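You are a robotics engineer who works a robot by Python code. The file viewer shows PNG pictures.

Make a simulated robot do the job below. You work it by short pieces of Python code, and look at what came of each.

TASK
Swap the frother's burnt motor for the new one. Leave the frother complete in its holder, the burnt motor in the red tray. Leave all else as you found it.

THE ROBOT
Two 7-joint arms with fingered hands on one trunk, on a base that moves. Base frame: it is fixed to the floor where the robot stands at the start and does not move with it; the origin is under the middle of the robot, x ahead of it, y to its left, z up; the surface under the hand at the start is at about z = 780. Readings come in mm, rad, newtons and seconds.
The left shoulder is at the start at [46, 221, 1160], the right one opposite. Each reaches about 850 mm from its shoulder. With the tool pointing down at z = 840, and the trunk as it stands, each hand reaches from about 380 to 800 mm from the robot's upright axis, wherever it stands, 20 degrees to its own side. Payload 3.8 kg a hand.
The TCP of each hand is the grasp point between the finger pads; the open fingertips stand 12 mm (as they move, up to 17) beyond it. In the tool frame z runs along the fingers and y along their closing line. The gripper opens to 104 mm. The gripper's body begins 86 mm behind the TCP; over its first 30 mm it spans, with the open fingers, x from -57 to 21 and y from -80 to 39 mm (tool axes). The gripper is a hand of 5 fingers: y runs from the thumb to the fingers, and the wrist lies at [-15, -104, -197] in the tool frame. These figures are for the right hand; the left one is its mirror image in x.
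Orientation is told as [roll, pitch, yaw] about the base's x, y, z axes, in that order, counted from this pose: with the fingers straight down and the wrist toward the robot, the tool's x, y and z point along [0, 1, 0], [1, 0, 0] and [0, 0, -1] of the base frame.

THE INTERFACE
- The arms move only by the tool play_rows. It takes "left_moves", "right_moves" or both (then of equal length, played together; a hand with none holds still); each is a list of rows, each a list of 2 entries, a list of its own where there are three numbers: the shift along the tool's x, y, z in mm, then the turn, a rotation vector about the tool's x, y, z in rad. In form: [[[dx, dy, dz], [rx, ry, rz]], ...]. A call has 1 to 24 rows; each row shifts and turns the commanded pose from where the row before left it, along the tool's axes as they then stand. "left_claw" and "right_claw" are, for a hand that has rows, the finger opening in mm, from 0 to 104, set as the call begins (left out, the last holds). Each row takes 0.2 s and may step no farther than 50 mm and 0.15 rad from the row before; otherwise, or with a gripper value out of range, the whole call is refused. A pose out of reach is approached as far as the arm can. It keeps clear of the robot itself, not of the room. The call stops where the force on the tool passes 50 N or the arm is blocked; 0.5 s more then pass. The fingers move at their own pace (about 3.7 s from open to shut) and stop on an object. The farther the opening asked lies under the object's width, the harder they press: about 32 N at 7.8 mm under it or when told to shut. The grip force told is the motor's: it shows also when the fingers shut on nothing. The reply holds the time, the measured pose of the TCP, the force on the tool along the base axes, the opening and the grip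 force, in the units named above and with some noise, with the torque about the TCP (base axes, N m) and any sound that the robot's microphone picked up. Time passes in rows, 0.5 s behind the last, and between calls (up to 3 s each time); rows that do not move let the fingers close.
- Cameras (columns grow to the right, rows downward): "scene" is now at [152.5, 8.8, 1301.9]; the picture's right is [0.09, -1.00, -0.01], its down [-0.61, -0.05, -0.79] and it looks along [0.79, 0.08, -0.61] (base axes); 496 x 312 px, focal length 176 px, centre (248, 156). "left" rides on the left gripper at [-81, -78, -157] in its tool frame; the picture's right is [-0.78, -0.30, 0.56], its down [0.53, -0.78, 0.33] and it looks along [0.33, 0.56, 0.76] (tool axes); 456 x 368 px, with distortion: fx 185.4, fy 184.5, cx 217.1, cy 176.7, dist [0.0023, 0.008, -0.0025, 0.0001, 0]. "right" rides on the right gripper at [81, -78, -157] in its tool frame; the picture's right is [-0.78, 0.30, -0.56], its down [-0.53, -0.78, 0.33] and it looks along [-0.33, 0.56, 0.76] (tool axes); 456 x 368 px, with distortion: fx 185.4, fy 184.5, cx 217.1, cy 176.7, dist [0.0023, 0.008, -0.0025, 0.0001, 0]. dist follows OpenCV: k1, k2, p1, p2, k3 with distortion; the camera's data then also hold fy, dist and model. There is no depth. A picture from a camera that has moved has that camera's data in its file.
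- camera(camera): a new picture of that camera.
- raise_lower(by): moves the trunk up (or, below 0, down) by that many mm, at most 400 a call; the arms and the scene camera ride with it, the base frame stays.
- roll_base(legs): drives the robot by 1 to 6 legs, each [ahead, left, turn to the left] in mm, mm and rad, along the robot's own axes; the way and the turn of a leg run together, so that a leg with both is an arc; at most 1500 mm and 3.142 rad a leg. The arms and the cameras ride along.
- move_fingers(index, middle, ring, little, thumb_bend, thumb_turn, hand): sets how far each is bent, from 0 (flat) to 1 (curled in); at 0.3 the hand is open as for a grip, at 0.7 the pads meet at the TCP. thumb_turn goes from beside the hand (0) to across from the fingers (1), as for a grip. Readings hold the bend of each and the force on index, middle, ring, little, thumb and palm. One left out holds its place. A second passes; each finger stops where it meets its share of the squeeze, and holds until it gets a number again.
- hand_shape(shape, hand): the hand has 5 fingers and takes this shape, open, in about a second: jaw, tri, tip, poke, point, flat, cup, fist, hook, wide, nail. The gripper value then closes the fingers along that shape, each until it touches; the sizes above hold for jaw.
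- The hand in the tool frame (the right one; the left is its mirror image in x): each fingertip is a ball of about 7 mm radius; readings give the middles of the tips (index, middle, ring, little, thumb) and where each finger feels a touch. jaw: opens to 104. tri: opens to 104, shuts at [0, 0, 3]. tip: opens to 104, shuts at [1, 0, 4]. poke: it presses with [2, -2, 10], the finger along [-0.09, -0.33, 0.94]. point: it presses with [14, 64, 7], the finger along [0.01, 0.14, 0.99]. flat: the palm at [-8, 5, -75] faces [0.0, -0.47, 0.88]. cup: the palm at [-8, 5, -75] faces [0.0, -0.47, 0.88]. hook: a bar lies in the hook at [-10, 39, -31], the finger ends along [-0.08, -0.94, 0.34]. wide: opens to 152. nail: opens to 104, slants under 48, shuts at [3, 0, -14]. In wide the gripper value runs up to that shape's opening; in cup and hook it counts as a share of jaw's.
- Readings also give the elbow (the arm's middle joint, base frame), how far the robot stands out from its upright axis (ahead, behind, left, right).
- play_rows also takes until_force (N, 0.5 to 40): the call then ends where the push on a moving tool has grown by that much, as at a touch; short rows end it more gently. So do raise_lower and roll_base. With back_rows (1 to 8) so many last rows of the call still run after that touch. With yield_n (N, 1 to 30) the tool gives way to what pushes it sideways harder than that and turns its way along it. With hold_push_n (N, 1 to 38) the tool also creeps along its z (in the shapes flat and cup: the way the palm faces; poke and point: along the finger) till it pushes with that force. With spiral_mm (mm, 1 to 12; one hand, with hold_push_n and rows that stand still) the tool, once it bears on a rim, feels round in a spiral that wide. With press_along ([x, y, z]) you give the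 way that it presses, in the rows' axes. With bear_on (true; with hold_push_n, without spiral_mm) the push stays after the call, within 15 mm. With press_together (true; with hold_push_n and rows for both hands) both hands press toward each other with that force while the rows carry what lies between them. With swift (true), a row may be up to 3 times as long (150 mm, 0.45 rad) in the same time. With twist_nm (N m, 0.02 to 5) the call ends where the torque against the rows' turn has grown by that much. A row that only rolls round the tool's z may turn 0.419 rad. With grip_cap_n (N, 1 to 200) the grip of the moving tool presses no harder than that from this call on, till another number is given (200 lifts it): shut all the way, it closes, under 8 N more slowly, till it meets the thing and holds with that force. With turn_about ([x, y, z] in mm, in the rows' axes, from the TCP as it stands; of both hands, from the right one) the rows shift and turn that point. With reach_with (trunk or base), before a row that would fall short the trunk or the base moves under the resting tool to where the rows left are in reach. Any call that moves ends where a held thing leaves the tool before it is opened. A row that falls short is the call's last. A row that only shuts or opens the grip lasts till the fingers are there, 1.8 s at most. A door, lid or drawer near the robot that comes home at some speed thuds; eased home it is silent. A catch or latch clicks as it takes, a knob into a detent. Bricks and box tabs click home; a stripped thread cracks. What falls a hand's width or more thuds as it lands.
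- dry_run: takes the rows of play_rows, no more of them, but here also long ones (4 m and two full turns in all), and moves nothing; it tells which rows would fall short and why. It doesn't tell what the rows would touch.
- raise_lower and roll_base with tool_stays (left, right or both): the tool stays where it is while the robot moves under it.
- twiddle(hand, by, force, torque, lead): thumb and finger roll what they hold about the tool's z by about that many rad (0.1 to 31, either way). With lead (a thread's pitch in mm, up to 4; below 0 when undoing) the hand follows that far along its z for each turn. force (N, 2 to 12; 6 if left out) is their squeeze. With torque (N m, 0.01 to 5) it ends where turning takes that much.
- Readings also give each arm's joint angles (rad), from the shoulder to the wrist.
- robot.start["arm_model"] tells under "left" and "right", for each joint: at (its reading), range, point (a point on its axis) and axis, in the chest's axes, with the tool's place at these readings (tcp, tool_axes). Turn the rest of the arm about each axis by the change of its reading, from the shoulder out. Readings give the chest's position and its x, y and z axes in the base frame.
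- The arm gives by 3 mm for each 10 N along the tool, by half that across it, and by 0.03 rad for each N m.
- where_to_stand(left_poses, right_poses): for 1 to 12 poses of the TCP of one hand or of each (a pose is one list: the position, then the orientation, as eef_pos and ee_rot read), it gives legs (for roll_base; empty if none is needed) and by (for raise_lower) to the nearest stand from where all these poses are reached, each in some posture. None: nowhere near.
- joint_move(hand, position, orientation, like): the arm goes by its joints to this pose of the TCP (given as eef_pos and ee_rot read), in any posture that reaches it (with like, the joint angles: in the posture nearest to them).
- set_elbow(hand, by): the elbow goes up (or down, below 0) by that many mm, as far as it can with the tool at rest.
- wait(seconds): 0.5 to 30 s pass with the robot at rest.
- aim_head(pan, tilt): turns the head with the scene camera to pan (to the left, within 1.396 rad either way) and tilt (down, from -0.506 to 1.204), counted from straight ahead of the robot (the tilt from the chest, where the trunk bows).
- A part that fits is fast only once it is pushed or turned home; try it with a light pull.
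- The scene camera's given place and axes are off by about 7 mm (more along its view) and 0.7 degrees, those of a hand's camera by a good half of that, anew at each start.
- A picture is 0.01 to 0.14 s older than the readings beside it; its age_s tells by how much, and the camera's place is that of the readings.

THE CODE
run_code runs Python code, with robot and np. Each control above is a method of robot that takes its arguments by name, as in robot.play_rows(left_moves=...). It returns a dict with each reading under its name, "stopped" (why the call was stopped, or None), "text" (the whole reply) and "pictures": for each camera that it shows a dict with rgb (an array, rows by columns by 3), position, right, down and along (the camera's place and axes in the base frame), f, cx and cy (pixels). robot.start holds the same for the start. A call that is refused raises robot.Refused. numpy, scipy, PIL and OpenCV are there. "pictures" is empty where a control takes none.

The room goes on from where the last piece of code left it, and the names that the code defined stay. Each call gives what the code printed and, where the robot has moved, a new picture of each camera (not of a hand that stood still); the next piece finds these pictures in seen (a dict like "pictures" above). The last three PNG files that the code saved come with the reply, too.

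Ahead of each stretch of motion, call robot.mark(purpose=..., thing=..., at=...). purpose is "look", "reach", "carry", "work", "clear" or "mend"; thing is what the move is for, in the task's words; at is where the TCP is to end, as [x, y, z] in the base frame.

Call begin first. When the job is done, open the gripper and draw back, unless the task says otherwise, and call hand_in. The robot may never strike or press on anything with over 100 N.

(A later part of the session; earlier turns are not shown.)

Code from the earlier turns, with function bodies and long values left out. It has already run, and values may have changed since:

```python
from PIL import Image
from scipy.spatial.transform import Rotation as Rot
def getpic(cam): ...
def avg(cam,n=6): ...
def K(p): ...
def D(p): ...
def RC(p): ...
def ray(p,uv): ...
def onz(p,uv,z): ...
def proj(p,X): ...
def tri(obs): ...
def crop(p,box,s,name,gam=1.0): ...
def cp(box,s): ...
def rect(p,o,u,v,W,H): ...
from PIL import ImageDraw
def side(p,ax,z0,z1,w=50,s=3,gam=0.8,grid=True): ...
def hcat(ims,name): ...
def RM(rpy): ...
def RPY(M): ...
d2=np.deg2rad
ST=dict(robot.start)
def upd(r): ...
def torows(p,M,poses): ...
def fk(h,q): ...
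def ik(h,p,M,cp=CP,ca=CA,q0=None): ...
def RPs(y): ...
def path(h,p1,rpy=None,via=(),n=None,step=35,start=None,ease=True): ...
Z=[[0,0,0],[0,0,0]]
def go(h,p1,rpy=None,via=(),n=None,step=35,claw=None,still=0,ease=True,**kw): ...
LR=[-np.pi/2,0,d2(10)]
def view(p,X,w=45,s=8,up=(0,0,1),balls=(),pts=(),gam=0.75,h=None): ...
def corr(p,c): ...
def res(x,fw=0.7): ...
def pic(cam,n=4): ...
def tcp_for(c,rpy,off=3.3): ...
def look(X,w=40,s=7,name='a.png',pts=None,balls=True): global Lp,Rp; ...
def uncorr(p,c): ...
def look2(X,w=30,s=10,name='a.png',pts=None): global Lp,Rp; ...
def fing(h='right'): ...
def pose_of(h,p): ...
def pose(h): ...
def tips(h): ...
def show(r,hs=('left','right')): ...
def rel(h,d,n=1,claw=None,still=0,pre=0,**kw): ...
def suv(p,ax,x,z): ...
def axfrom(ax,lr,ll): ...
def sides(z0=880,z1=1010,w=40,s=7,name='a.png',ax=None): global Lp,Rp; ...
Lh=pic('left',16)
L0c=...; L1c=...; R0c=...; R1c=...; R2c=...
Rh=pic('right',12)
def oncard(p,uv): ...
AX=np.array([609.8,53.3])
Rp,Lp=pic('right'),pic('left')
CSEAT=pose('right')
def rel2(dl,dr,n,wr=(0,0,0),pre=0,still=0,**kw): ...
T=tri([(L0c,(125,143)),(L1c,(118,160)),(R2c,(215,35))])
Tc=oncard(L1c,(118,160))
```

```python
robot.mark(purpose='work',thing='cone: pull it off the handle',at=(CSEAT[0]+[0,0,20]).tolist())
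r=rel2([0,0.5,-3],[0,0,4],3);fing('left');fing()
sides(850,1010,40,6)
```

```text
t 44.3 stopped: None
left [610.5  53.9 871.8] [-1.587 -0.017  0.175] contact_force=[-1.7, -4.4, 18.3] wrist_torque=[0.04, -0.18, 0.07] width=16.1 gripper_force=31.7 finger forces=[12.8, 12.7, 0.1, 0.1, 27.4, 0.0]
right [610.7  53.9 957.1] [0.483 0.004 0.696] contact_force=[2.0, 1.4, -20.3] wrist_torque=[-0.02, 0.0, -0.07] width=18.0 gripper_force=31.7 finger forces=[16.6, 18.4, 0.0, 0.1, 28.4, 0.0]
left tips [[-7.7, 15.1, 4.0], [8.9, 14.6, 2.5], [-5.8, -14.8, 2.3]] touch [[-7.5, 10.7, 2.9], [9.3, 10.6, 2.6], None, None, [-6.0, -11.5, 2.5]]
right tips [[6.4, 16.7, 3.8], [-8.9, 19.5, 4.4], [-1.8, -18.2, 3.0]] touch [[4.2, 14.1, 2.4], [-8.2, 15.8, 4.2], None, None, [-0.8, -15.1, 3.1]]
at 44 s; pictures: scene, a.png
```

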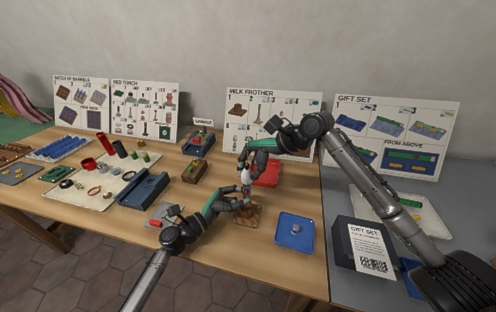

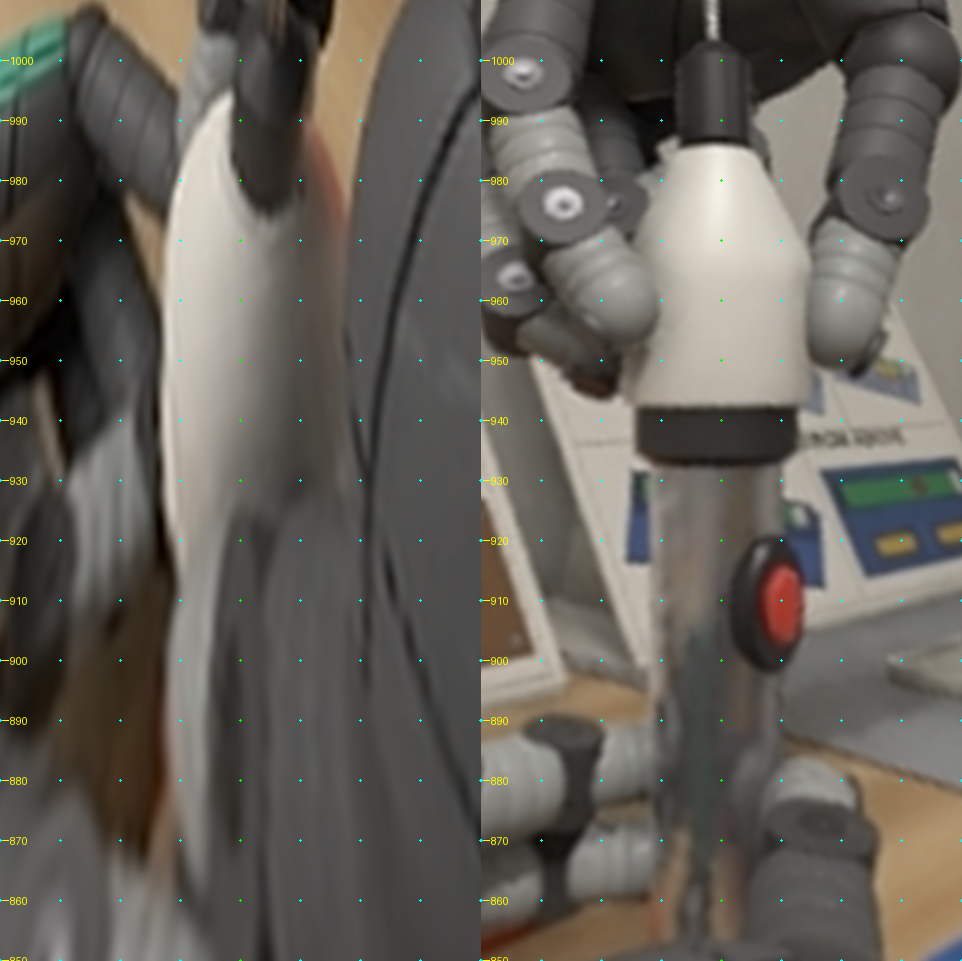

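```python
robot.mark(purpose='work',thing='cone: rock it off the handle',at=(CSEAT[0]+[0,0,23]).tolist())
Ml,Mr=pose('left')[1],pose('right')[1]
axr=np.array([np.sin(d2(40)),-np.cos(d2(40)),0])
angs=[1.5,3,3,0,-3,-3,0]
ps=[(np.array([0,0,3*(i+1)/7]),Rot.from_rotvec(axr*d2(a)).as_matrix()@Mr) for i,a in enumerate(angs)]
r=upd(robot.play_rows(left_moves=[[(Ml.T@np.array([0,0.7,-4])/7).tolist(),[0,0,0]]]*7,right_moves=torows(np.zeros(3),Mr,ps)));show(r);fing('left');fing()
sides(850,1010,40,6)
```

```text
t 46.1 stopped: None
left [609.4  52.3 867.9] [-1.588 -0.022  0.175] contact_force=[0.9, -4.6, 21.3] wrist_torque=[0.07, -0.23, 0.08] width=15.7 gripper_force=32.1 finger forces=[13.6, 13.3, 0.1, 0.1, 27.3, 0.0]
right [607.2  52.4 962.1] [0.485 0.007 0.698] contact_force=[0.1, 2.4, -21.7] wrist_torque=[-0.07, 0.05, -0.05] width=17.9 gripper_force=31.8 finger forces=[14.7, 17.5, 0.0, 0.0, 27.2, 0.0]
left tips [[-7.4, 15.8, 3.9], [8.9, 14.6, 2.5], [-8.1, -14.4, 2.3]] touch [[-8.1, 11.9, 2.0], [9.0, 11.4, 3.0], None, None, [-8.3, -10.5, 1.9]]
right tips [[6.2, 15.2, 4.5], [-8.7, 20.7, 3.9], [-0.6, -18.2, 2.4]] touch [[3.9, 13.1, 3.5], [-8.8, 16.4, 5.2], None, None, [-1.9, -13.9, 2.0]]
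at 46 s; pictures: scene, right, left, a.png
```

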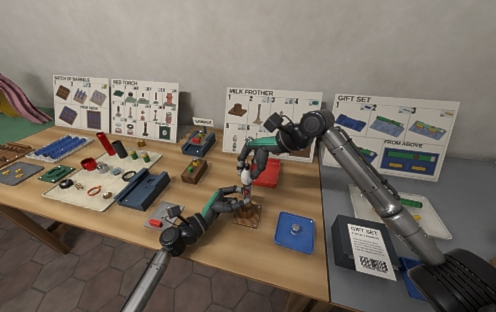

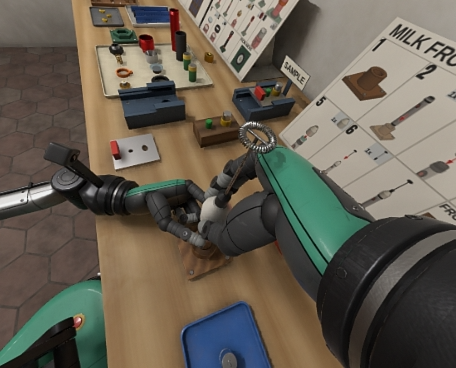

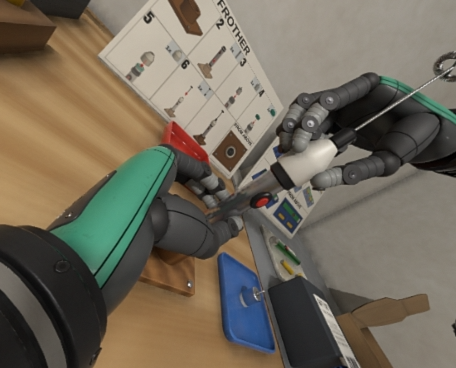

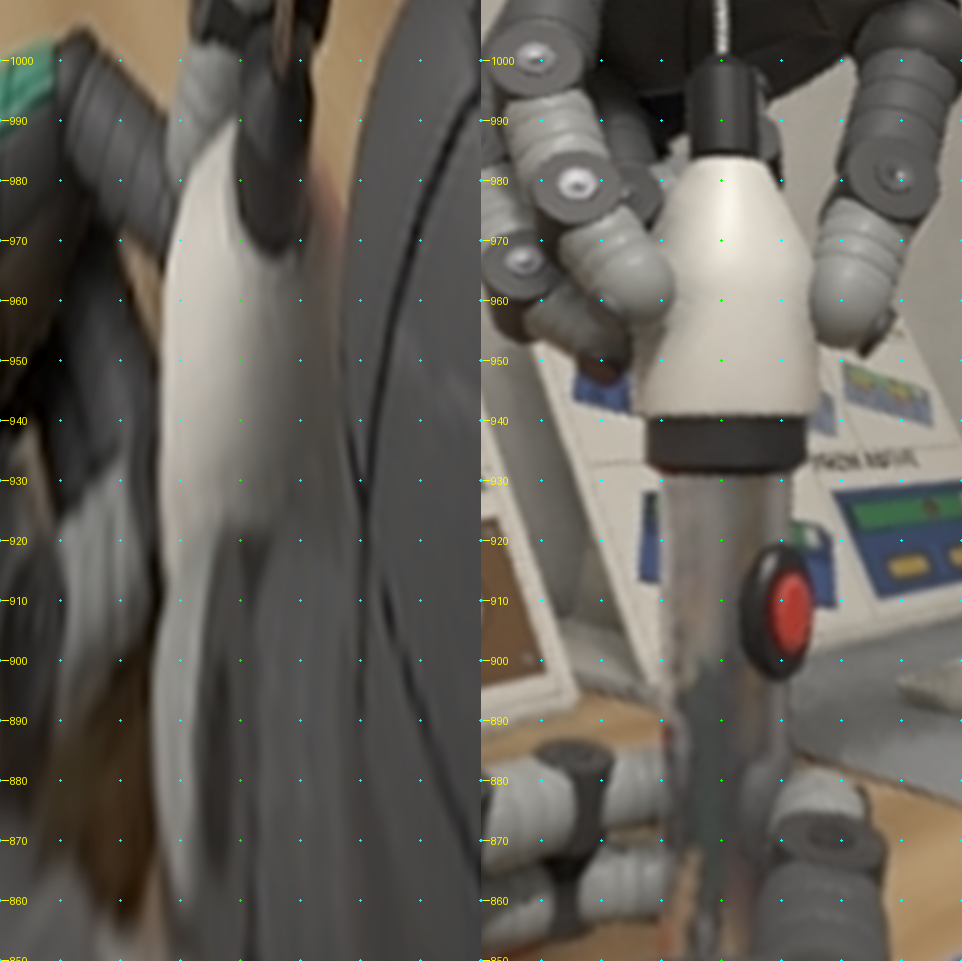

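```python
robot.mark(purpose='work',thing='cone: ease the pull and try turning it',at=(CSEAT[0]+[0,0,6]).tolist())
r=rel2([0,-0.3,2],[0,0,-17],4);fing('left');fing()
sides(850,1080,40,4.5,'a.png');Ra,La=Rp,Lp
def twist(ang,n,c=None,dz=0,**kw):
    p,M=pose('right');c=np.array([*(AX if c is None else c),p[2]])
    ps=[]
    for i in range(1,n+1):
        Q=Rot.from_rotvec([0,0,ang*i/n]).as_matrix();ps.append((c+Q@(p-c)+[0,0,dz*i/n],Q@M))
    r=upd(robot.play_rows(right_moves=torows(p,M,ps),**kw));show(r);return r
r=twist(d2(20),6,twist_nm=0.25);fing('left');fing()
sides(850,1080,40,4.5,'b.png')
```

```text
t 47.3 stopped: None
left [610.2  54.1 860.7] [-1.578 -0.01   0.173] contact_force=[4.4, -6.9, -0.5] wrist_torque=[0.06, 0.07, 0.0] width=15.3 gripper_force=31.9 finger forces=[16.7, 15.0, 0.1, 0.0, 28.0, 0.1]
right [609.1  53.8 951.7] [ 0.488 -0.003  0.702] contact_force=[-2.8, 2.9, -1.9] wrist_torque=[-0.05, 0.02, 0.04] width=18.7 gripper_force=32.3 finger forces=[17.0, 16.5, 0.0, 0.0, 29.8, 0.1]
left tips [[-9.1, 15.6, 4.6], [7.7, 15.4, 2.3], [-6.8, -15.4, 2.4]] touch [[-8.9, 11.5, 2.9], [8.2, 10.5, 3.3], None, None, [-7.9, -11.1, 1.8]]
right tips [[6.1, 16.9, 4.4], [-9.4, 19.8, 4.8], [0.7, -18.5, 2.9]] touch [[4.2, 13.3, 4.0], [-8.5, 15.0, 3.5], None, None, [0.2, -13.6, 1.5]]
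t 48.9 stopped: None
left [611.   54.2 861.9] [-1.578 -0.011  0.179] contact_force=[4.9, -6.3, 2.3] wrist_torque=[0.08, -0.12, 0.17] width=15.6 gripper_force=31.1 finger forces=[16.6, 13.1, 0.0, 0.0, 25.9, 0.0]
right [609.8  53.9 951.7] [ 0.483 -0.01   1.044] contact_force=[-1.5, 3.8, -4.5] wrist_torque=[0.06, -0.11, -0.11] width=19.2 gripper_force=31.9 finger forces=[12.5, 17.6, 0.1, 0.0, 28.4, 0.0]
left tips [[-8.1, 15.5, 4.0], [11.5, 15.1, 3.9], [-6.8, -15.4, 2.4]] touch [[-8.6, 12.4, 3.7], [9.4, 11.2, 2.3], None, None, [-7.7, -11.5, 2.5]]
right tips [[6.1, 14.3, 2.7], [-9.7, 20.1, 2.6], [2.2, -16.6, 2.3]] touch [[2.7, 12.1, 2.1], [-9.8, 15.6, 3.9], None, None, [0.6, -12.4, 0.7]]
at 49 s; pictures: scene, right, left, a.png, b.png
```

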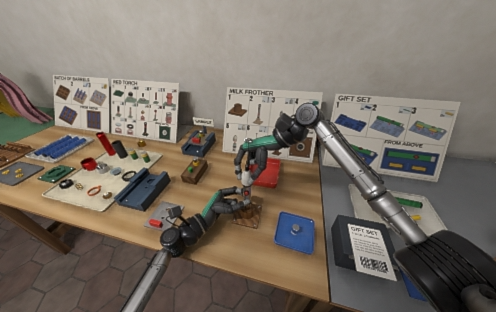

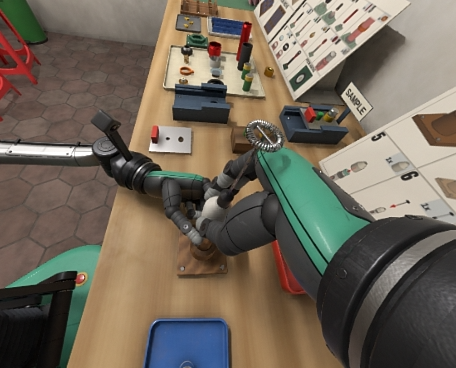

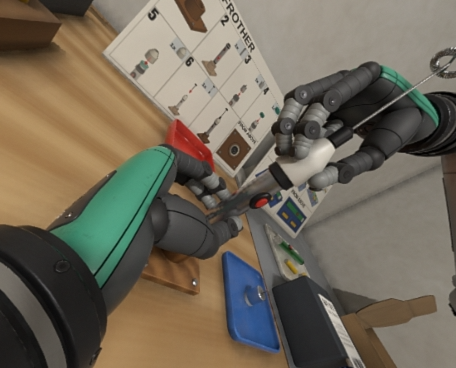

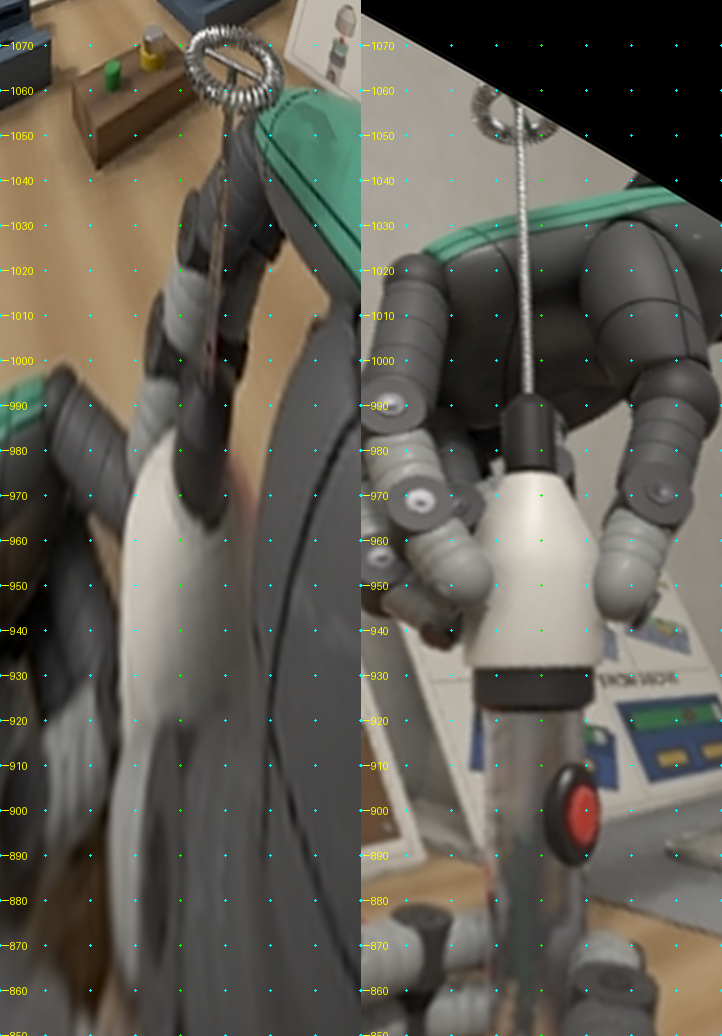

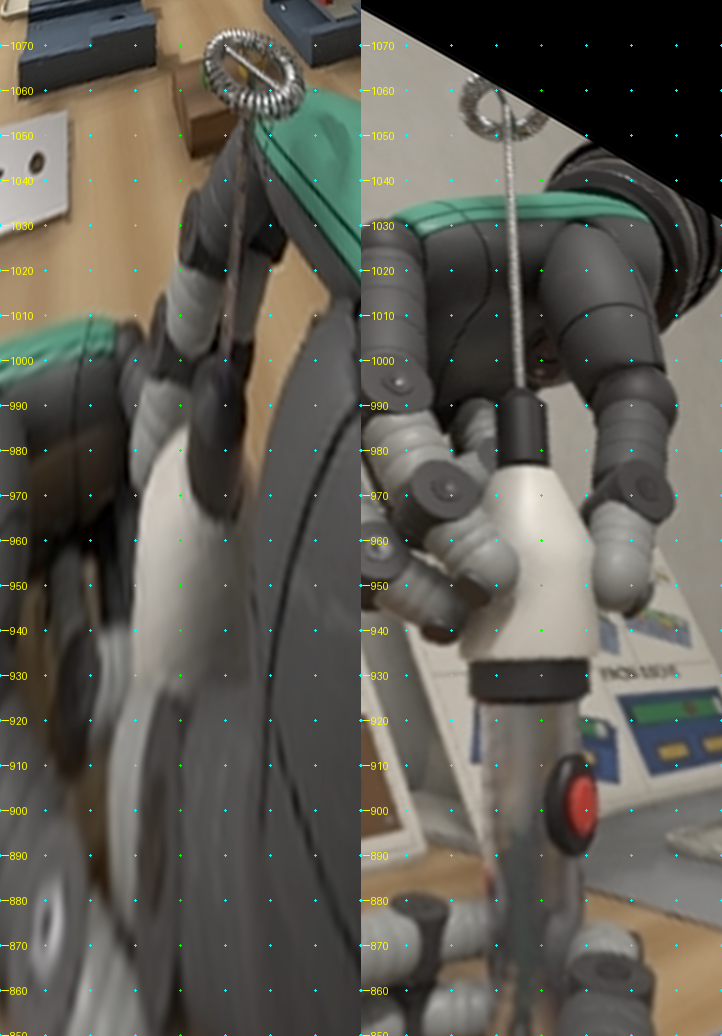

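```python
def top(p,c,w=20,s=7,gam=0.8,mark=True):
    c=np.array(c,float);a=rect(p,c+[w,w,0],np.array([0,-2.*w,0]),np.array([-2.*w,0,0]),int(2*w*s)+1,int(2*w*s)+1)
    im=Image.fromarray((255*(a/255.)**gam).astype(np.uint8));dr=ImageDraw.Draw(im)
    if mark:
        for i in range(-int(w//10),int(w//10)+1):
            for j in range(-int(w//10),int(w//10)+1):
                x,y=(w+10*i)*s,(w+10*j)*s;dr.ellipse([x-1,y-1,x+1,y+1],fill='cyan' if(i or j) else 'red')
    return im
hcat([top(p,[617,48,1063],20,9) for p in (Rh,Ra,Rp)],'a.png')
hcat([side(p,AX,880,940,25,8) for p in (Lh,La,Lp)],'b.png')
view(Rp,oncard(Rp,(325,35)),170,3.2,h=150,gam=1).save('c.png')
```

```text
at 49 s; pictures: a.png, b.png, c.png
```

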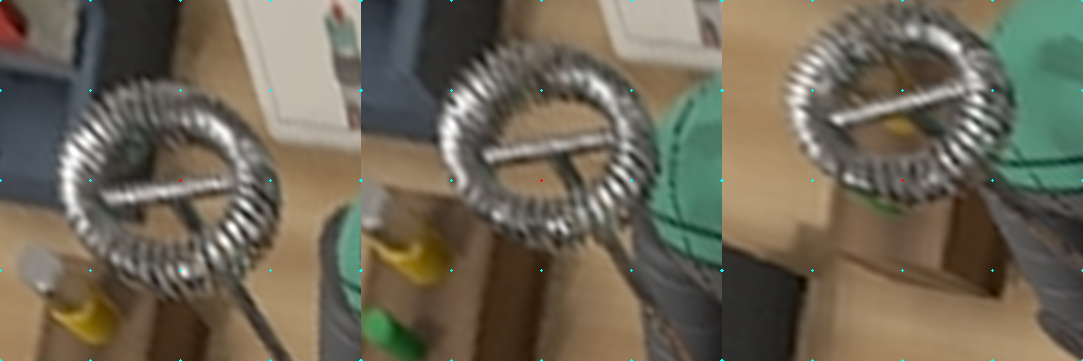

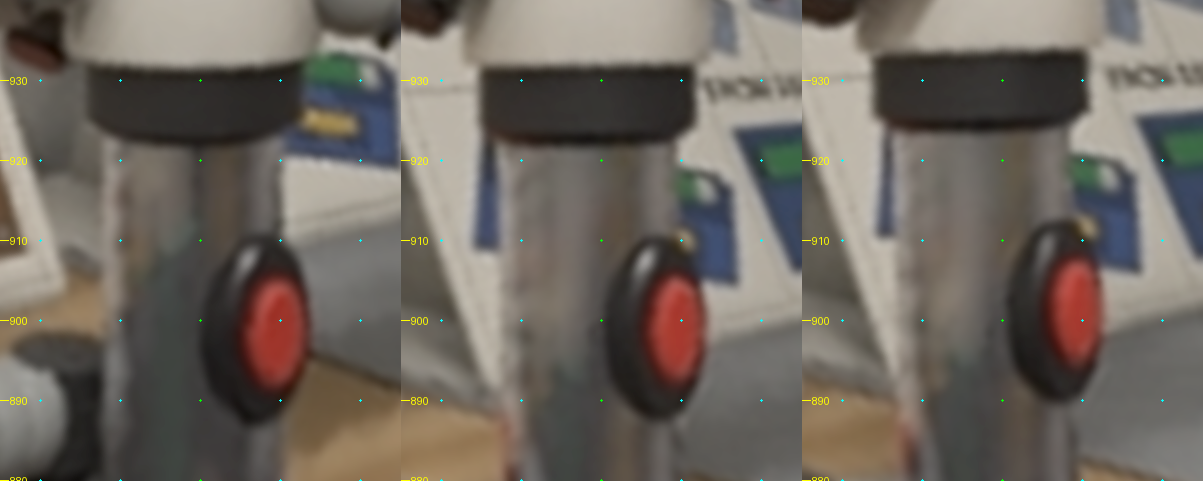

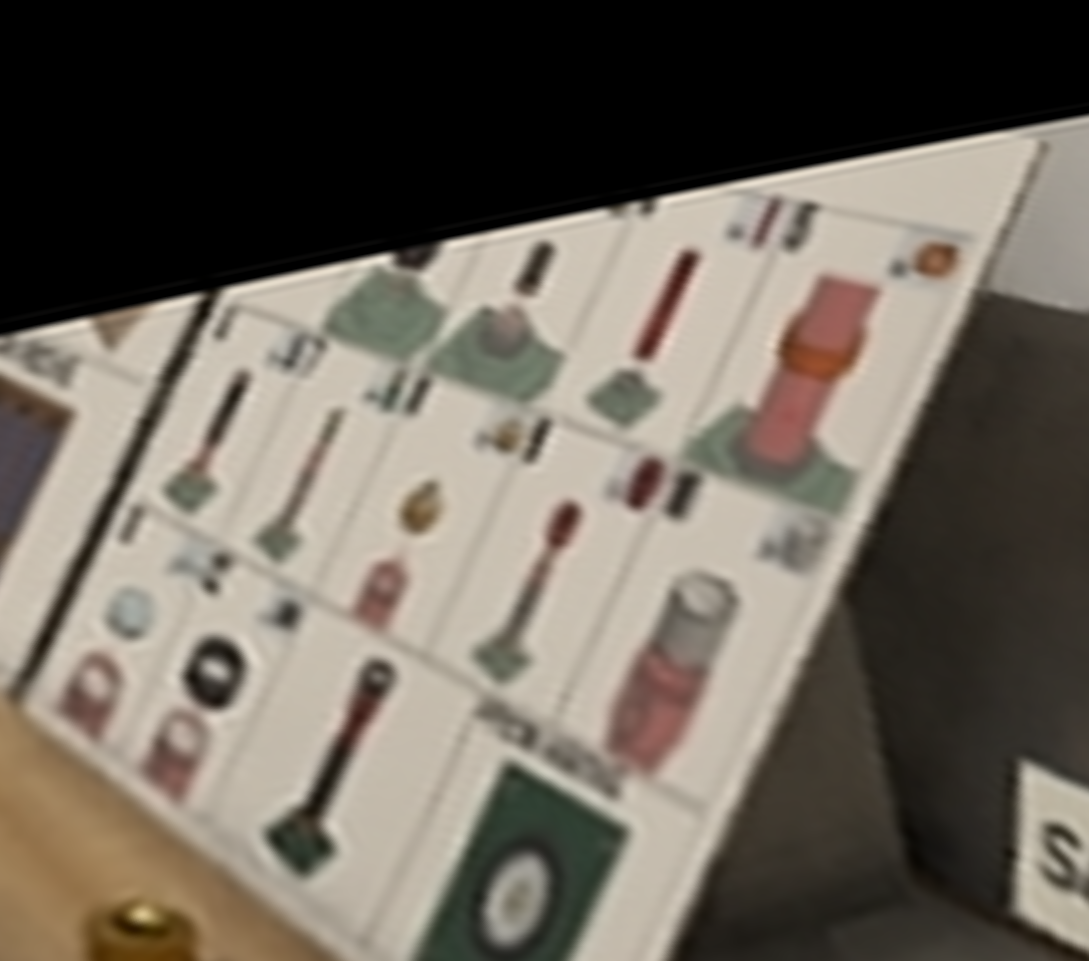

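```python
AX=np.array([610.0,53.0])
hcat([side(p,[610.7,52.5],770,870,30,6) for p in (R0c,R1c,L0c)],'b.png')
Ml=RM(LR)
Lpre=np.array([*AX,886])-Ml[:,2]*26-Ml[:,1]*0
CR=[d2(28),0,d2(40)]
Rpre=tcp_for([*AX,950],CR,3.8)
robot.mark(purpose='mend',thing="frother's handle: grip it anew in the fist",at=Lpre.tolist())
lp=pose('left')[0]
r=upd(robot.play_rows(left_moves=[Z]*4+path('left',Lpre,LR,via=[lp-Ml[:,2]*28],n=6),right_moves=[Z]*4+path('right',Rpre,CR,n=6),left_claw=60,right_claw=46));show(r)
r=upd(robot.move_fingers(index=0.3,middle=0.4,ring=0.4,little=0.4,thumb_bend=0.3,hand='left'));print(r['text'])
sides(780,1080,60,3.5)
```

```text
t 53.5 stopped: None
left [604.5  82.  881.8] [-1.563  0.01   0.172] contact_force=[0.5, -0.8, 0.6] wrist_torque=[0.0, 0.04, -0.05] width=60.4 gripper_force=0.1 finger forces=[0.0, 0.0, 0.0, 0.0, 0.1, 0.0]
right [611.   50.2 951.9] [0.486 0.01  0.702] contact_force=[-0.1, 0.0, -0.5] wrist_torque=[-0.02, 0.0, 0.0] width=47.4 gripper_force=0.0 finger forces=[0.0, 0.1, 0.0, 0.0, 0.1, 0.0]
time_s: 54.7
left_eef_pos: [605.4, 80.2, 882.4]
left_ee_rot: [-1.565, 0.011, 0.174]
left_contact_force: [-0.6, -0.8, -0.1]
left_mean force: [0.03, 0.09, 0.11]
left_wrist_torque: [0.03, 0.02, 0.01]
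left_width: 97.8
left_gripper_force: 0.1
left_shape: fingers
left_bend: [0.34, 0.4, 0.77, 0.79, 0.33, 0.99]
left_finger forces: [0.1, 0.0, 0.1, 0.2, 0.1, 0.0]
left_fingertips: [[-5.7, 52.8, 3.8], [10.6, 46.2, 4.2], [27.5, 6.5, -25.0], [38.3, 2.7, -34.3], [3.5, -59.2, 1.1]]
left_joint angles: [-0.033, 0.304, -0.105, 1.829, 1.745, -0.579, 0.124]
left_elbow: [142.1, 304.1, 876.4]
right_eef_pos: [610.2, 50.2, 951.2]
right_ee_rot: [0.486, 0.007, 0.701]
right_contact_force: [-0.5, -0.3, -0.3]
right_mean force: [0.01, -0.04, 0.11]
right_wrist_torque: [0.0, 0.01, 0.02]
right_width: 47.4
right_gripper_force: 0.0
right_shape: tri
right_bend: [0.52, 0.52, 0.95, 0.96, 0.51, 1.0]
right_finger forces: [0.0, 0.0, 0.0, 0.0, 0.1, 0.0]
right_fingertips: [[8.4, 30.0, 3.7], [-8.3, 29.7, 4.0], [-25.1, -6.7, -54.6], [-37.6, -9.2, -62.5], [0.4, -31.7, 2.7]]
right_joint angles: [0.908, 0.29, -0.648, 1.667, 1.089, -1.389, 0.298]
right_elbow: [373.2, -285.3, 975.0]
trunk travel left (down, up): [-237.0, 219.0]
robot x, y, heading: [111.0, -0.2, -0.004]
stands out: [579.0, 354.0, 368.0, 361.0]
chest position: [118.1, -0.2, 1166.8]
chest axes: [[0.9919, 0.0, -0.127], [0.0, 1.0, 0.0], [0.127, 0.0, 0.9919]]
head pan, tilt: [0.091, 0.534]
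at 55 s; pictures: scene, right, left, b.png, a.png
```

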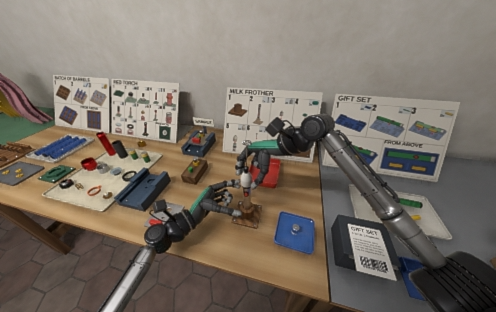

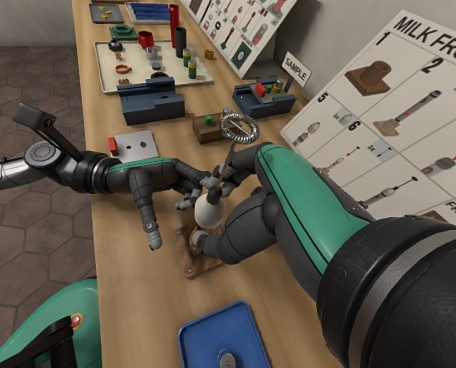

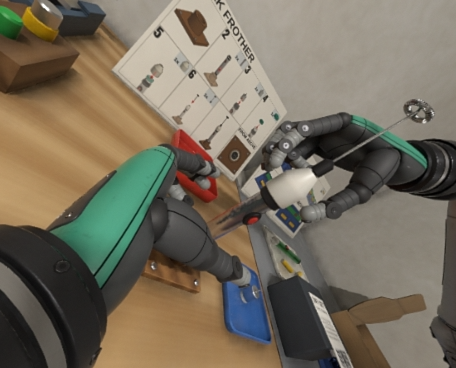

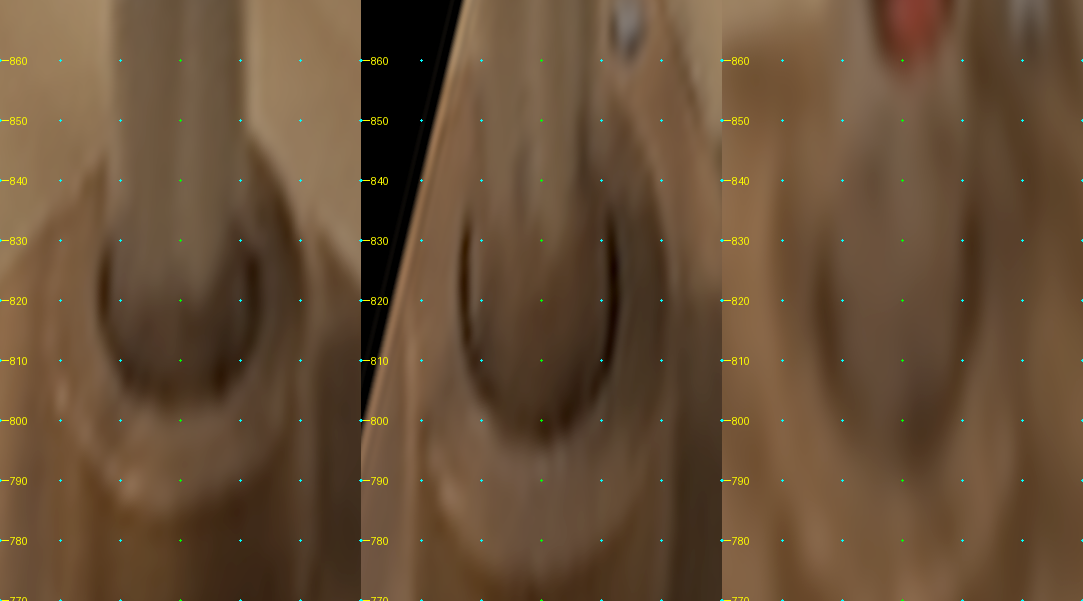

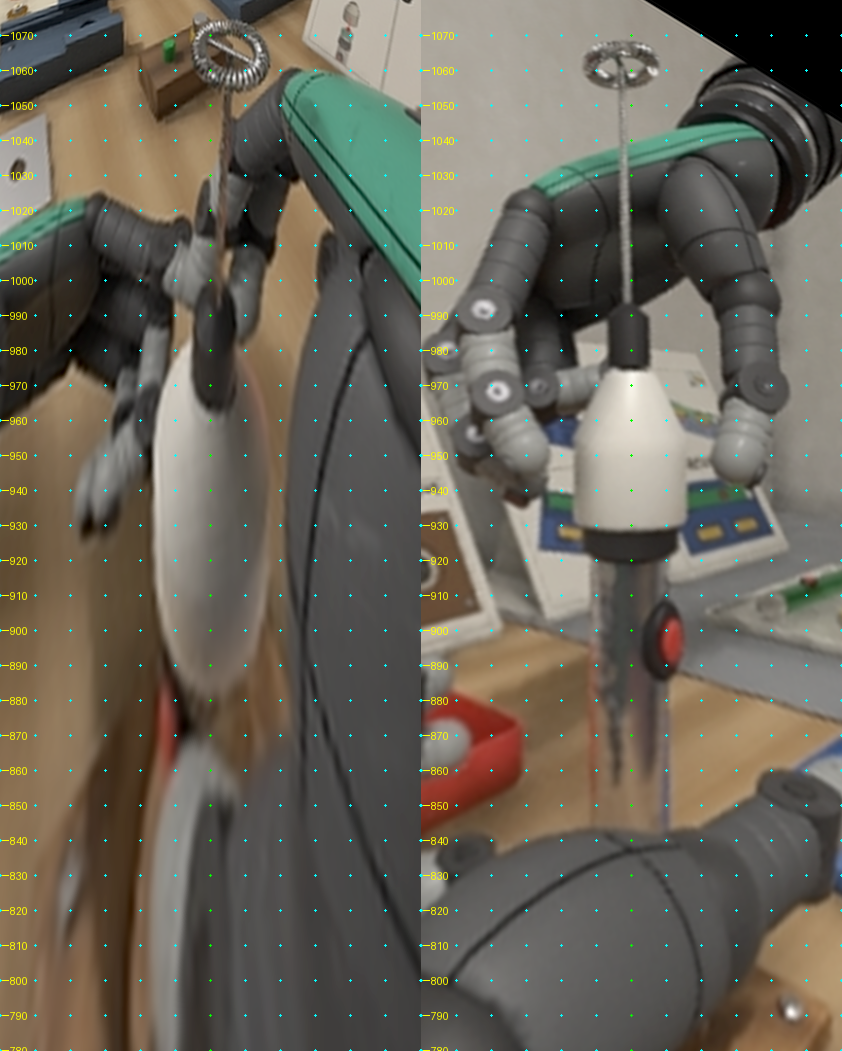

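```python
d=robot.dry_run(left_moves=[Z]);print(d['text'])
Rp=pic('right');Sp=pic('scene')
hcat([view(Rp,[600,90,870],75,4,gam=0.6),view(Sp,[600,90,870],75,4,gam=0.6)],'a.png')
```

```text
every row is in reach
left fingertips at the last pose, as now bent (base frame): [[657.0, 85.0, 888.0], [650.0, 84.0, 871.0], [607.0, 106.0, 855.0], [601.0, 115.0, 844.0], [546.0, 69.0, 880.0]]
at 55 s; pictures: scene, a.png
```

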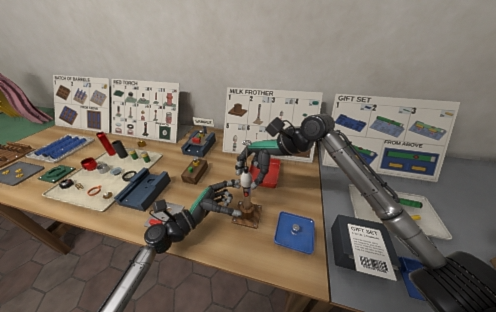

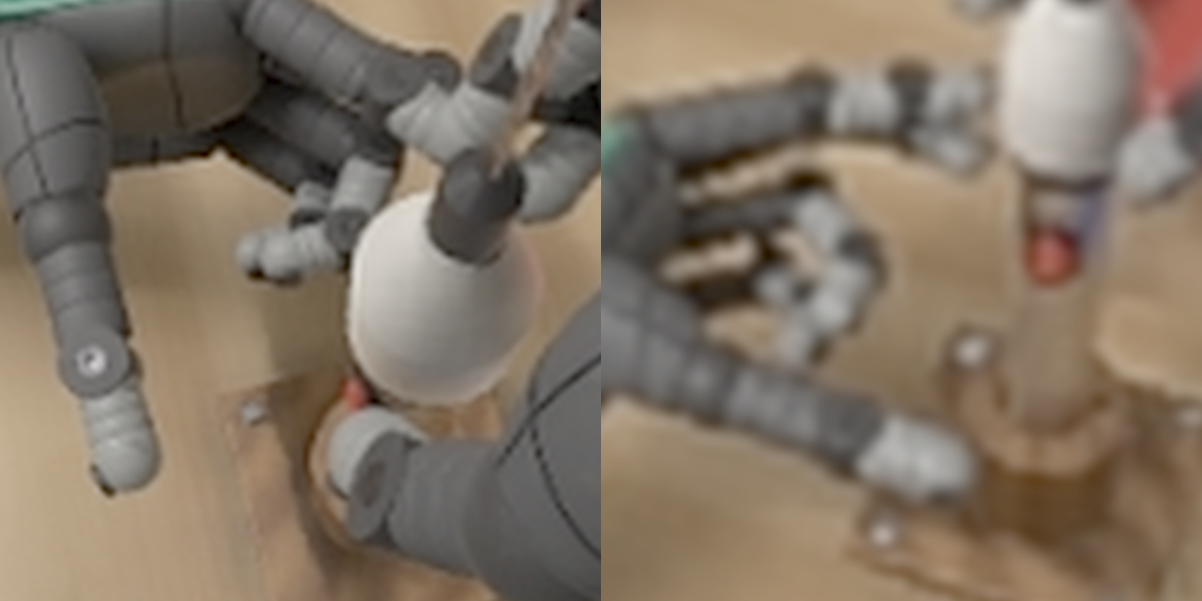

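```python
LR=[-np.pi/2,0,d2(15)];Ml=RM(LR)
LF=np.array([*AX,884])-Ml[:,1]*13+Ml[:,2]*51
robot.mark(purpose='reach',thing="frother's handle, into the left fist",at=LF.tolist());print(LF)
r=upd(robot.move_fingers(index=0.3,middle=0.45,ring=0.45,little=0.45,thumb_bend=0.3,hand='left'));print(r['left_bend'],r['left_fingertips'])
rows=path('left',LF,LR,n=8)
print(robot.dry_run(left_moves=rows)['text'])
if min(t[1] for t in r['left_fingertips'][:4])>24:
    r=upd(robot.play_rows(left_moves=rows,until_force=4));show(r);print(r['left_bend'],r['left_fingertips'])
Rp=pic('right');Sp=pic('scene');Lp=pic('left')
hcat([view(Rp,[600,60,870],75,4,gam=0.6),view(Sp,[600,60,870],75,4,gam=0.6)],'a.png')
view(Lp,[*AX,900],75,5,gam=0.6).save('b.png')
```

```text
[610.643   0.373 884.   ]
[0.32, 0.45, 0.53, 0.71, 0.33, 0.99] [[-6.4, 57.5, 2.0], [10.7, 40.2, 3.7], [27.2, 31.8, -4.3], [37.9, 12.9, -18.9], [3.5, -59.2, 1.1]]
every row is in reach
left fingertips at the last pose, as now bent (base frame): [[666.0, 10.0, 891.0], [650.0, 5.0, 874.0], [640.0, 10.0, 858.0], [618.0, 20.0, 847.0], [554.0, -18.0, 882.0]]
at 56 s; pictures: scene, left, a.png, b.png
```

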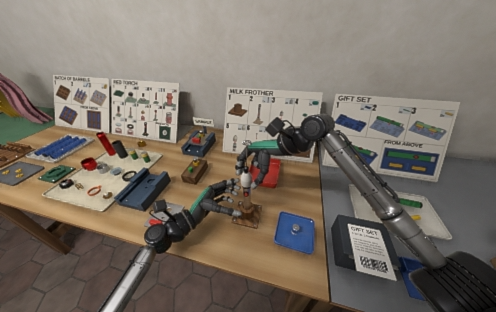

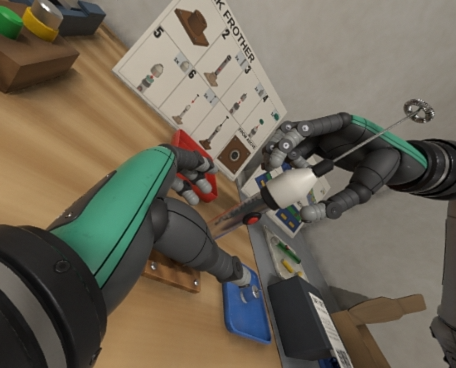

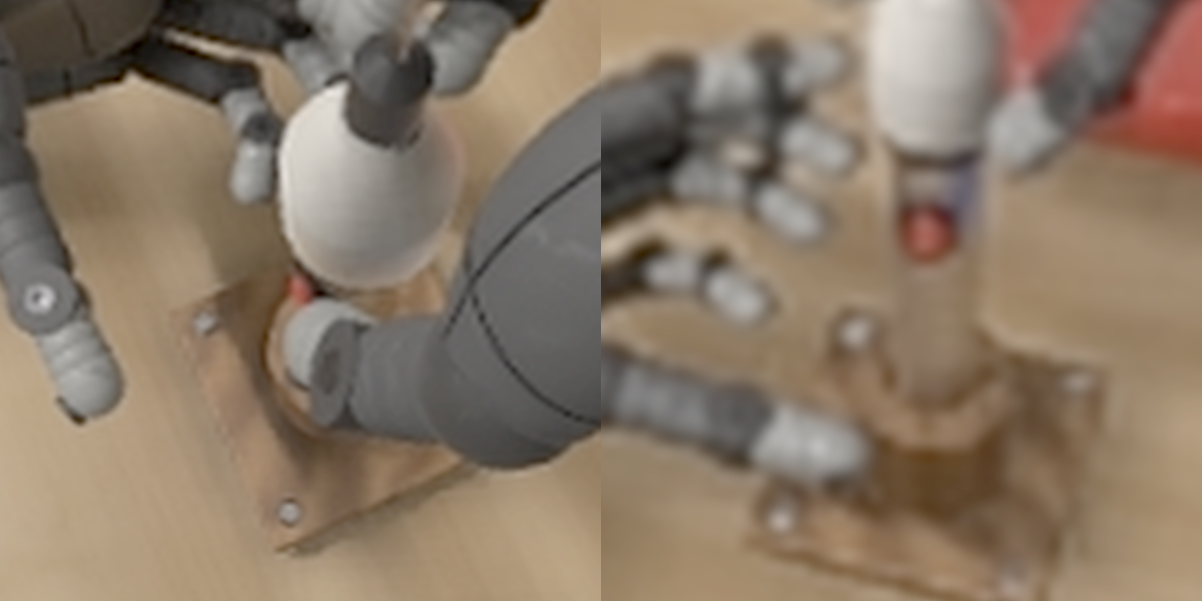

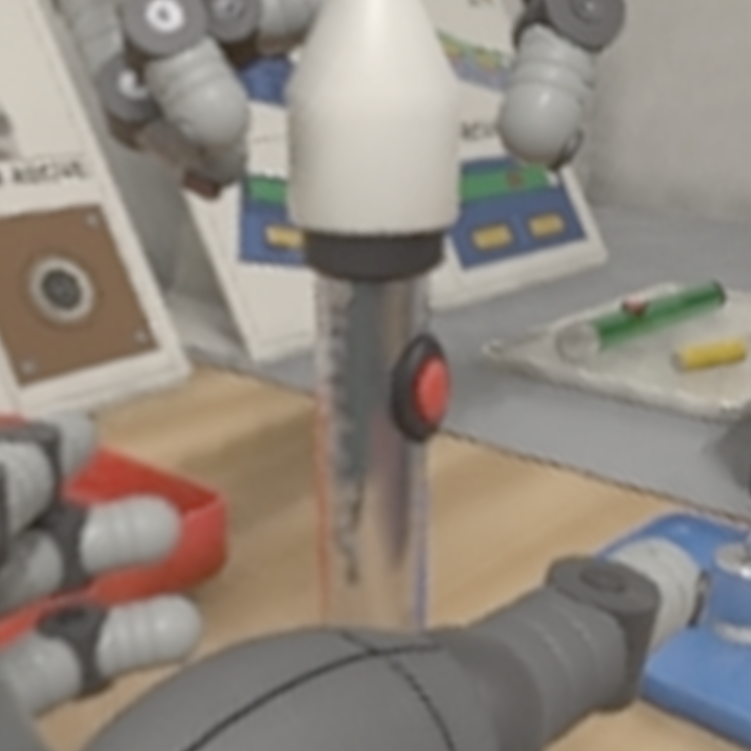

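```python
robot.mark(purpose='reach',thing="frother's handle, into the left fist",at=LF.tolist())
r=upd(robot.hand_shape(shape='jaw',hand='left'));print(r['left_bend'],r['left_fingertips'])
rows=path('left',LF,LR,n=8)
if min(t[1] for t in r['left_fingertips'][:4])>26:
    r=upd(robot.play_rows(left_moves=rows,until_force=4));show(r);print(r['left_bend'],r['left_fingertips'])
Rp=pic('right');Sp=pic('scene');Lp=pic('left')
hcat([view(Rp,[600,60,870],75,4,gam=0.6),view(Sp,[600,60,870],75,4,gam=0.6)],'a.png')
view(Lp,[*AX,900],75,5,gam=0.6).save('b.png')
```

```text
[0.3, 0.3, 0.31, 0.33, 0.35, 0.98] [[-5.8, 58.0, 3.4], [10.8, 59.8, 3.6], [27.2, 59.0, 0.8], [42.7, 54.6, -18.2], [0.3, -59.0, 1.0]]
t 60.9 stopped: None
left [609.4   1.  888. ] [-1.574 -0.003  0.26 ] contact_force=[-0.7, -0.5, -0.3] wrist_torque=[-0.01, -0.01, 0.02] width=97.1 gripper_force=0.1 finger forces=[0.0, 0.0, 0.0, 0.0, 0.0, 0.1]
right [611.1  50.1 952.1] [0.487 0.009 0.702] contact_force=[0.0, -0.2, -0.3] wrist_torque=[-0.03, 0.02, -0.01] width=47.4 gripper_force=0.0 finger forces=[0.0, 0.1, 0.0, 0.1, 0.0, 0.1]
[0.3, 0.3, 0.3, 0.32, 0.35, 0.97] [[-5.8, 58.0, 3.4], [10.8, 59.8, 3.6], [27.2, 58.9, 0.0], [43.2, 55.8, -18.3], [0.3, -59.0, 1.0]]
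at 63 s; pictures: scene, left, a.png, b.png
```

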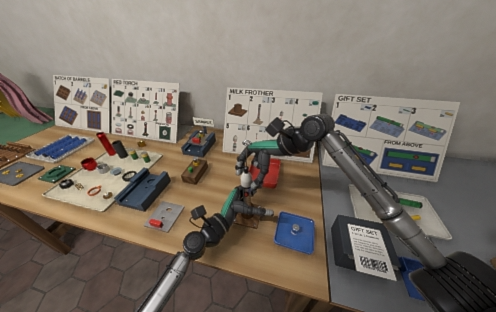

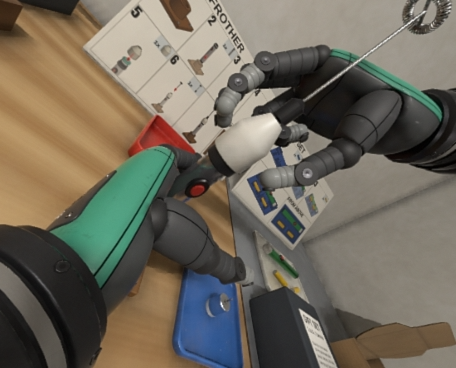

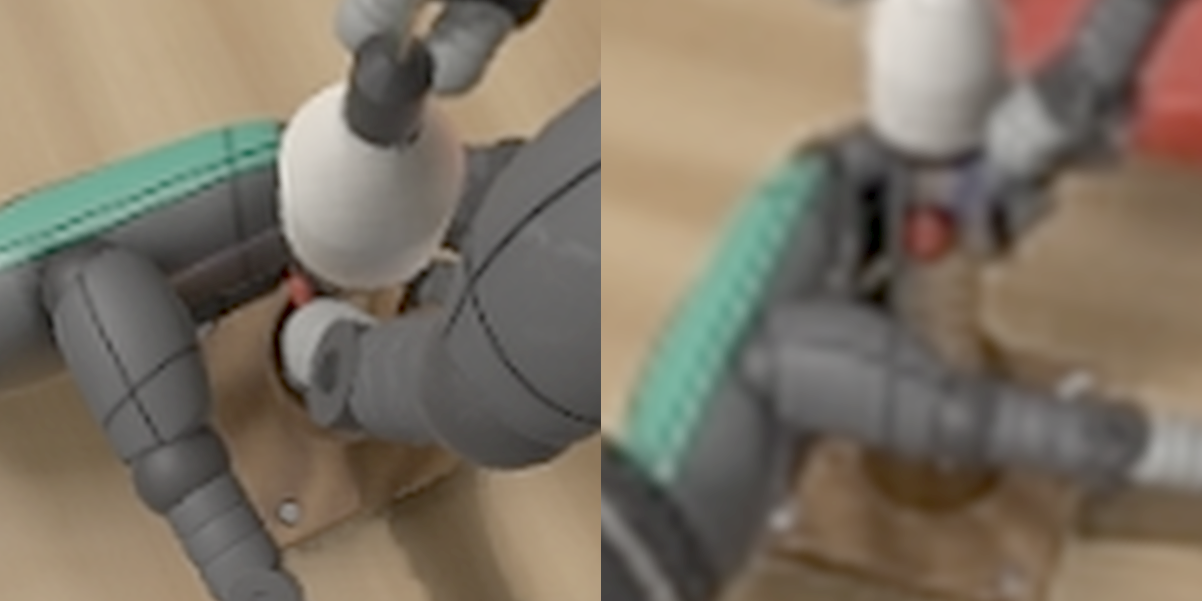

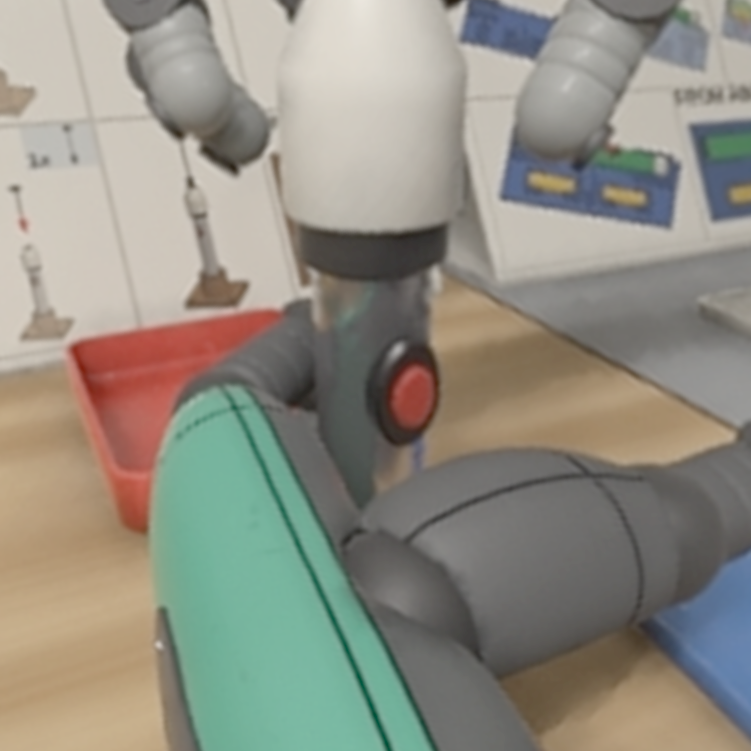

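```python
print(ST['left_eef_pos'])
Ml=pose('left')[1]
dv=Ml@np.array([0,-2.5,5.0])+[0,0,-3]
robot.mark(purpose='reach',thing="frother's handle, into the left fist",at=(pose('left')[0]+dv).tolist())
r=rel('left',dv,n=2,until_force=3)
r=upd(robot.move_fingers(middle=1.0,ring=1.0,little=1.0,hand='left'));show(r);print(r['left_bend'],r['left_fingertips'],r.get('left_touch'))
```

```text
[609.9, -0.6, 886.2]
t 65.7 stopped: None
left [608.8  -2.4 883.5] [-1.571 -0.008  0.26 ] contact_force=[1.1, 2.9, 0.3] wrist_torque=[0.15, -0.03, -0.06] width=97.1 gripper_force=0.0 finger forces=[0.1, 0.0, 0.1, 2.1, 0.1, 0.1]
right [611.1  50.4 952.2] [0.486 0.009 0.703] contact_force=[0.1, -0.8, -0.5] wrist_torque=[-0.02, 0.02, -0.03] width=47.4 gripper_force=0.1 finger forces=[0.1, 0.0, 0.0, 0.0, 0.0, 0.0]
t 67.2 stopped: None
left [610.4  -3.5 884.1] [-1.57  -0.013  0.255] contact_force=[4.2, 3.3, 1.8] mean force=[3.3, 3.01, 1.12] wrist_torque=[0.25, -0.27, -0.24] width=102.5 gripper_force=3.6 finger forces=[0.0, 0.0, 0.0, 6.4, 0.0, 0.1]
right [611.4  50.5 951.9] [0.487 0.009 0.703] contact_force=[0.2, 0.1, 0.4] mean force=[-0.03, 0.18, 0.08] wrist_torque=[-0.06, 0.01, -0.02] width=47.4 gripper_force=0.1 finger forces=[0.0, 0.0, 0.0, 0.0, 0.0, 0.0]
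[0.3, 0.73, 0.73, 0.41, 0.35, 0.98] [[-5.8, 58.0, 3.4], [11.4, 5.2, -6.0], [26.6, 4.2, -5.7], [43.9, 47.2, -14.2], [0.3, -59.0, 1.0]] [None, None, None, [45.9, 22.8, -58.2], None]
at 67 s; pictures: scene, left
```

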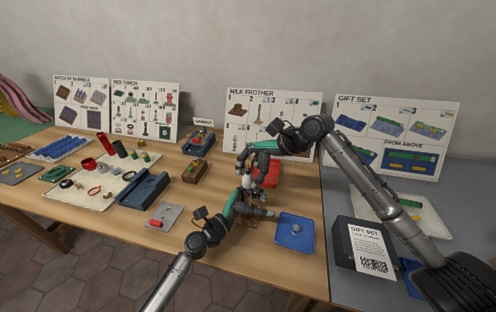

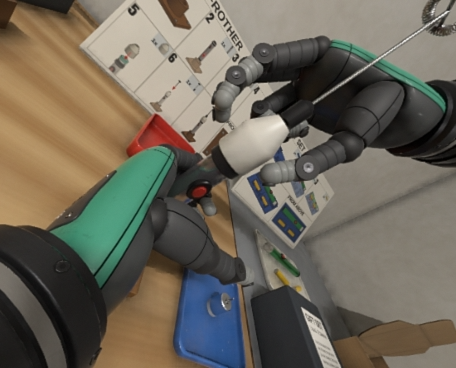

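```python
robot.mark(purpose='reach',thing="frother's handle, into the left fist",at=pose('left')[0].tolist())
r=upd(robot.move_fingers(middle=1.0,ring=1.0,little=1.0,hand='left'));show(r);print(r['left_bend'],r['left_fingertips'],r.get('left_touch'))
r=upd(robot.wait(seconds=1.0));show(r);print(r['left_bend'],r['left_fingertips'],r.get('left_touch'))
Rp=pic('right');Sp=pic('scene');Lp=pic('left')
hcat([view(Rp,[600,60,870],75,4,gam=0.6),view(Lp,[*AX,890],60,5,gam=0.6)],'a.png')
```

```text
t 68.5 stopped: None
left [612.7  -3.1 884.6] [-1.575 -0.01   0.247] contact_force=[11.7, 2.7, -1.1] mean force=[8.59, 3.01, -0.6] wrist_torque=[-0.04, -0.28, -0.67] width=102.3 gripper_force=5.6 finger forces=[0.1, 4.9, 6.8, 0.0, 0.0, 0.1]
right [612.3  51.9 951.3] [0.489 0.009 0.702] contact_force=[0.5, -0.6, -0.4] mean force=[0.04, -0.13, 0.1] wrist_torque=[0.03, 0.04, 0.0] width=47.4 gripper_force=0.0 finger forces=[0.0, 0.0, 0.1, 0.0, 0.0, 0.0]
[0.3, 0.94, 0.82, 0.45, 0.35, 0.97] [[-5.8, 58.0, 3.4], [8.9, -19.0, -46.4], [24.8, -16.3, -24.0], [46.2, 41.6, -11.9], [0.3, -59.0, 1.0]] [None, [8.9, 18.8, -53.7], [30.2, 20.4, -55.1], None, None]
t 69.5 stopped: None
left [612.3  -4.1 883.4] [-1.574 -0.012  0.245] contact_force=[11.0, 2.0, -1.4] mean force=[10.69, 2.66, -1.5] wrist_torque=[0.01, -0.29, -0.56] width=102.3 gripper_force=9.9 finger forces=[0.0, 9.1, 10.1, 0.3, 0.0, 0.0]
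right [612.   51.8 951.4] [0.489 0.009 0.702] contact_force=[0.3, 0.1, -0.2] mean force=[0.03, 0.16, 0.09] wrist_torque=[0.03, 0.02, 0.02] width=47.4 gripper_force=0.0 finger forces=[0.0, 0.0, 0.0, 0.1, 0.1, 0.0]
[0.3, 1.0, 0.82, 0.45, 0.35, 0.97] [[-5.8, 58.0, 3.4], [9.3, -8.5, -56.6], [24.8, -16.3, -24.0], [46.2, 41.6, -11.9], [0.3, -59.0, 1.0]] [None, [9.1, -2.7, -55.4], [29.8, 19.8, -55.9], [48.7, 20.0, -61.1], None]
at 69 s; pictures: scene, a.png
```

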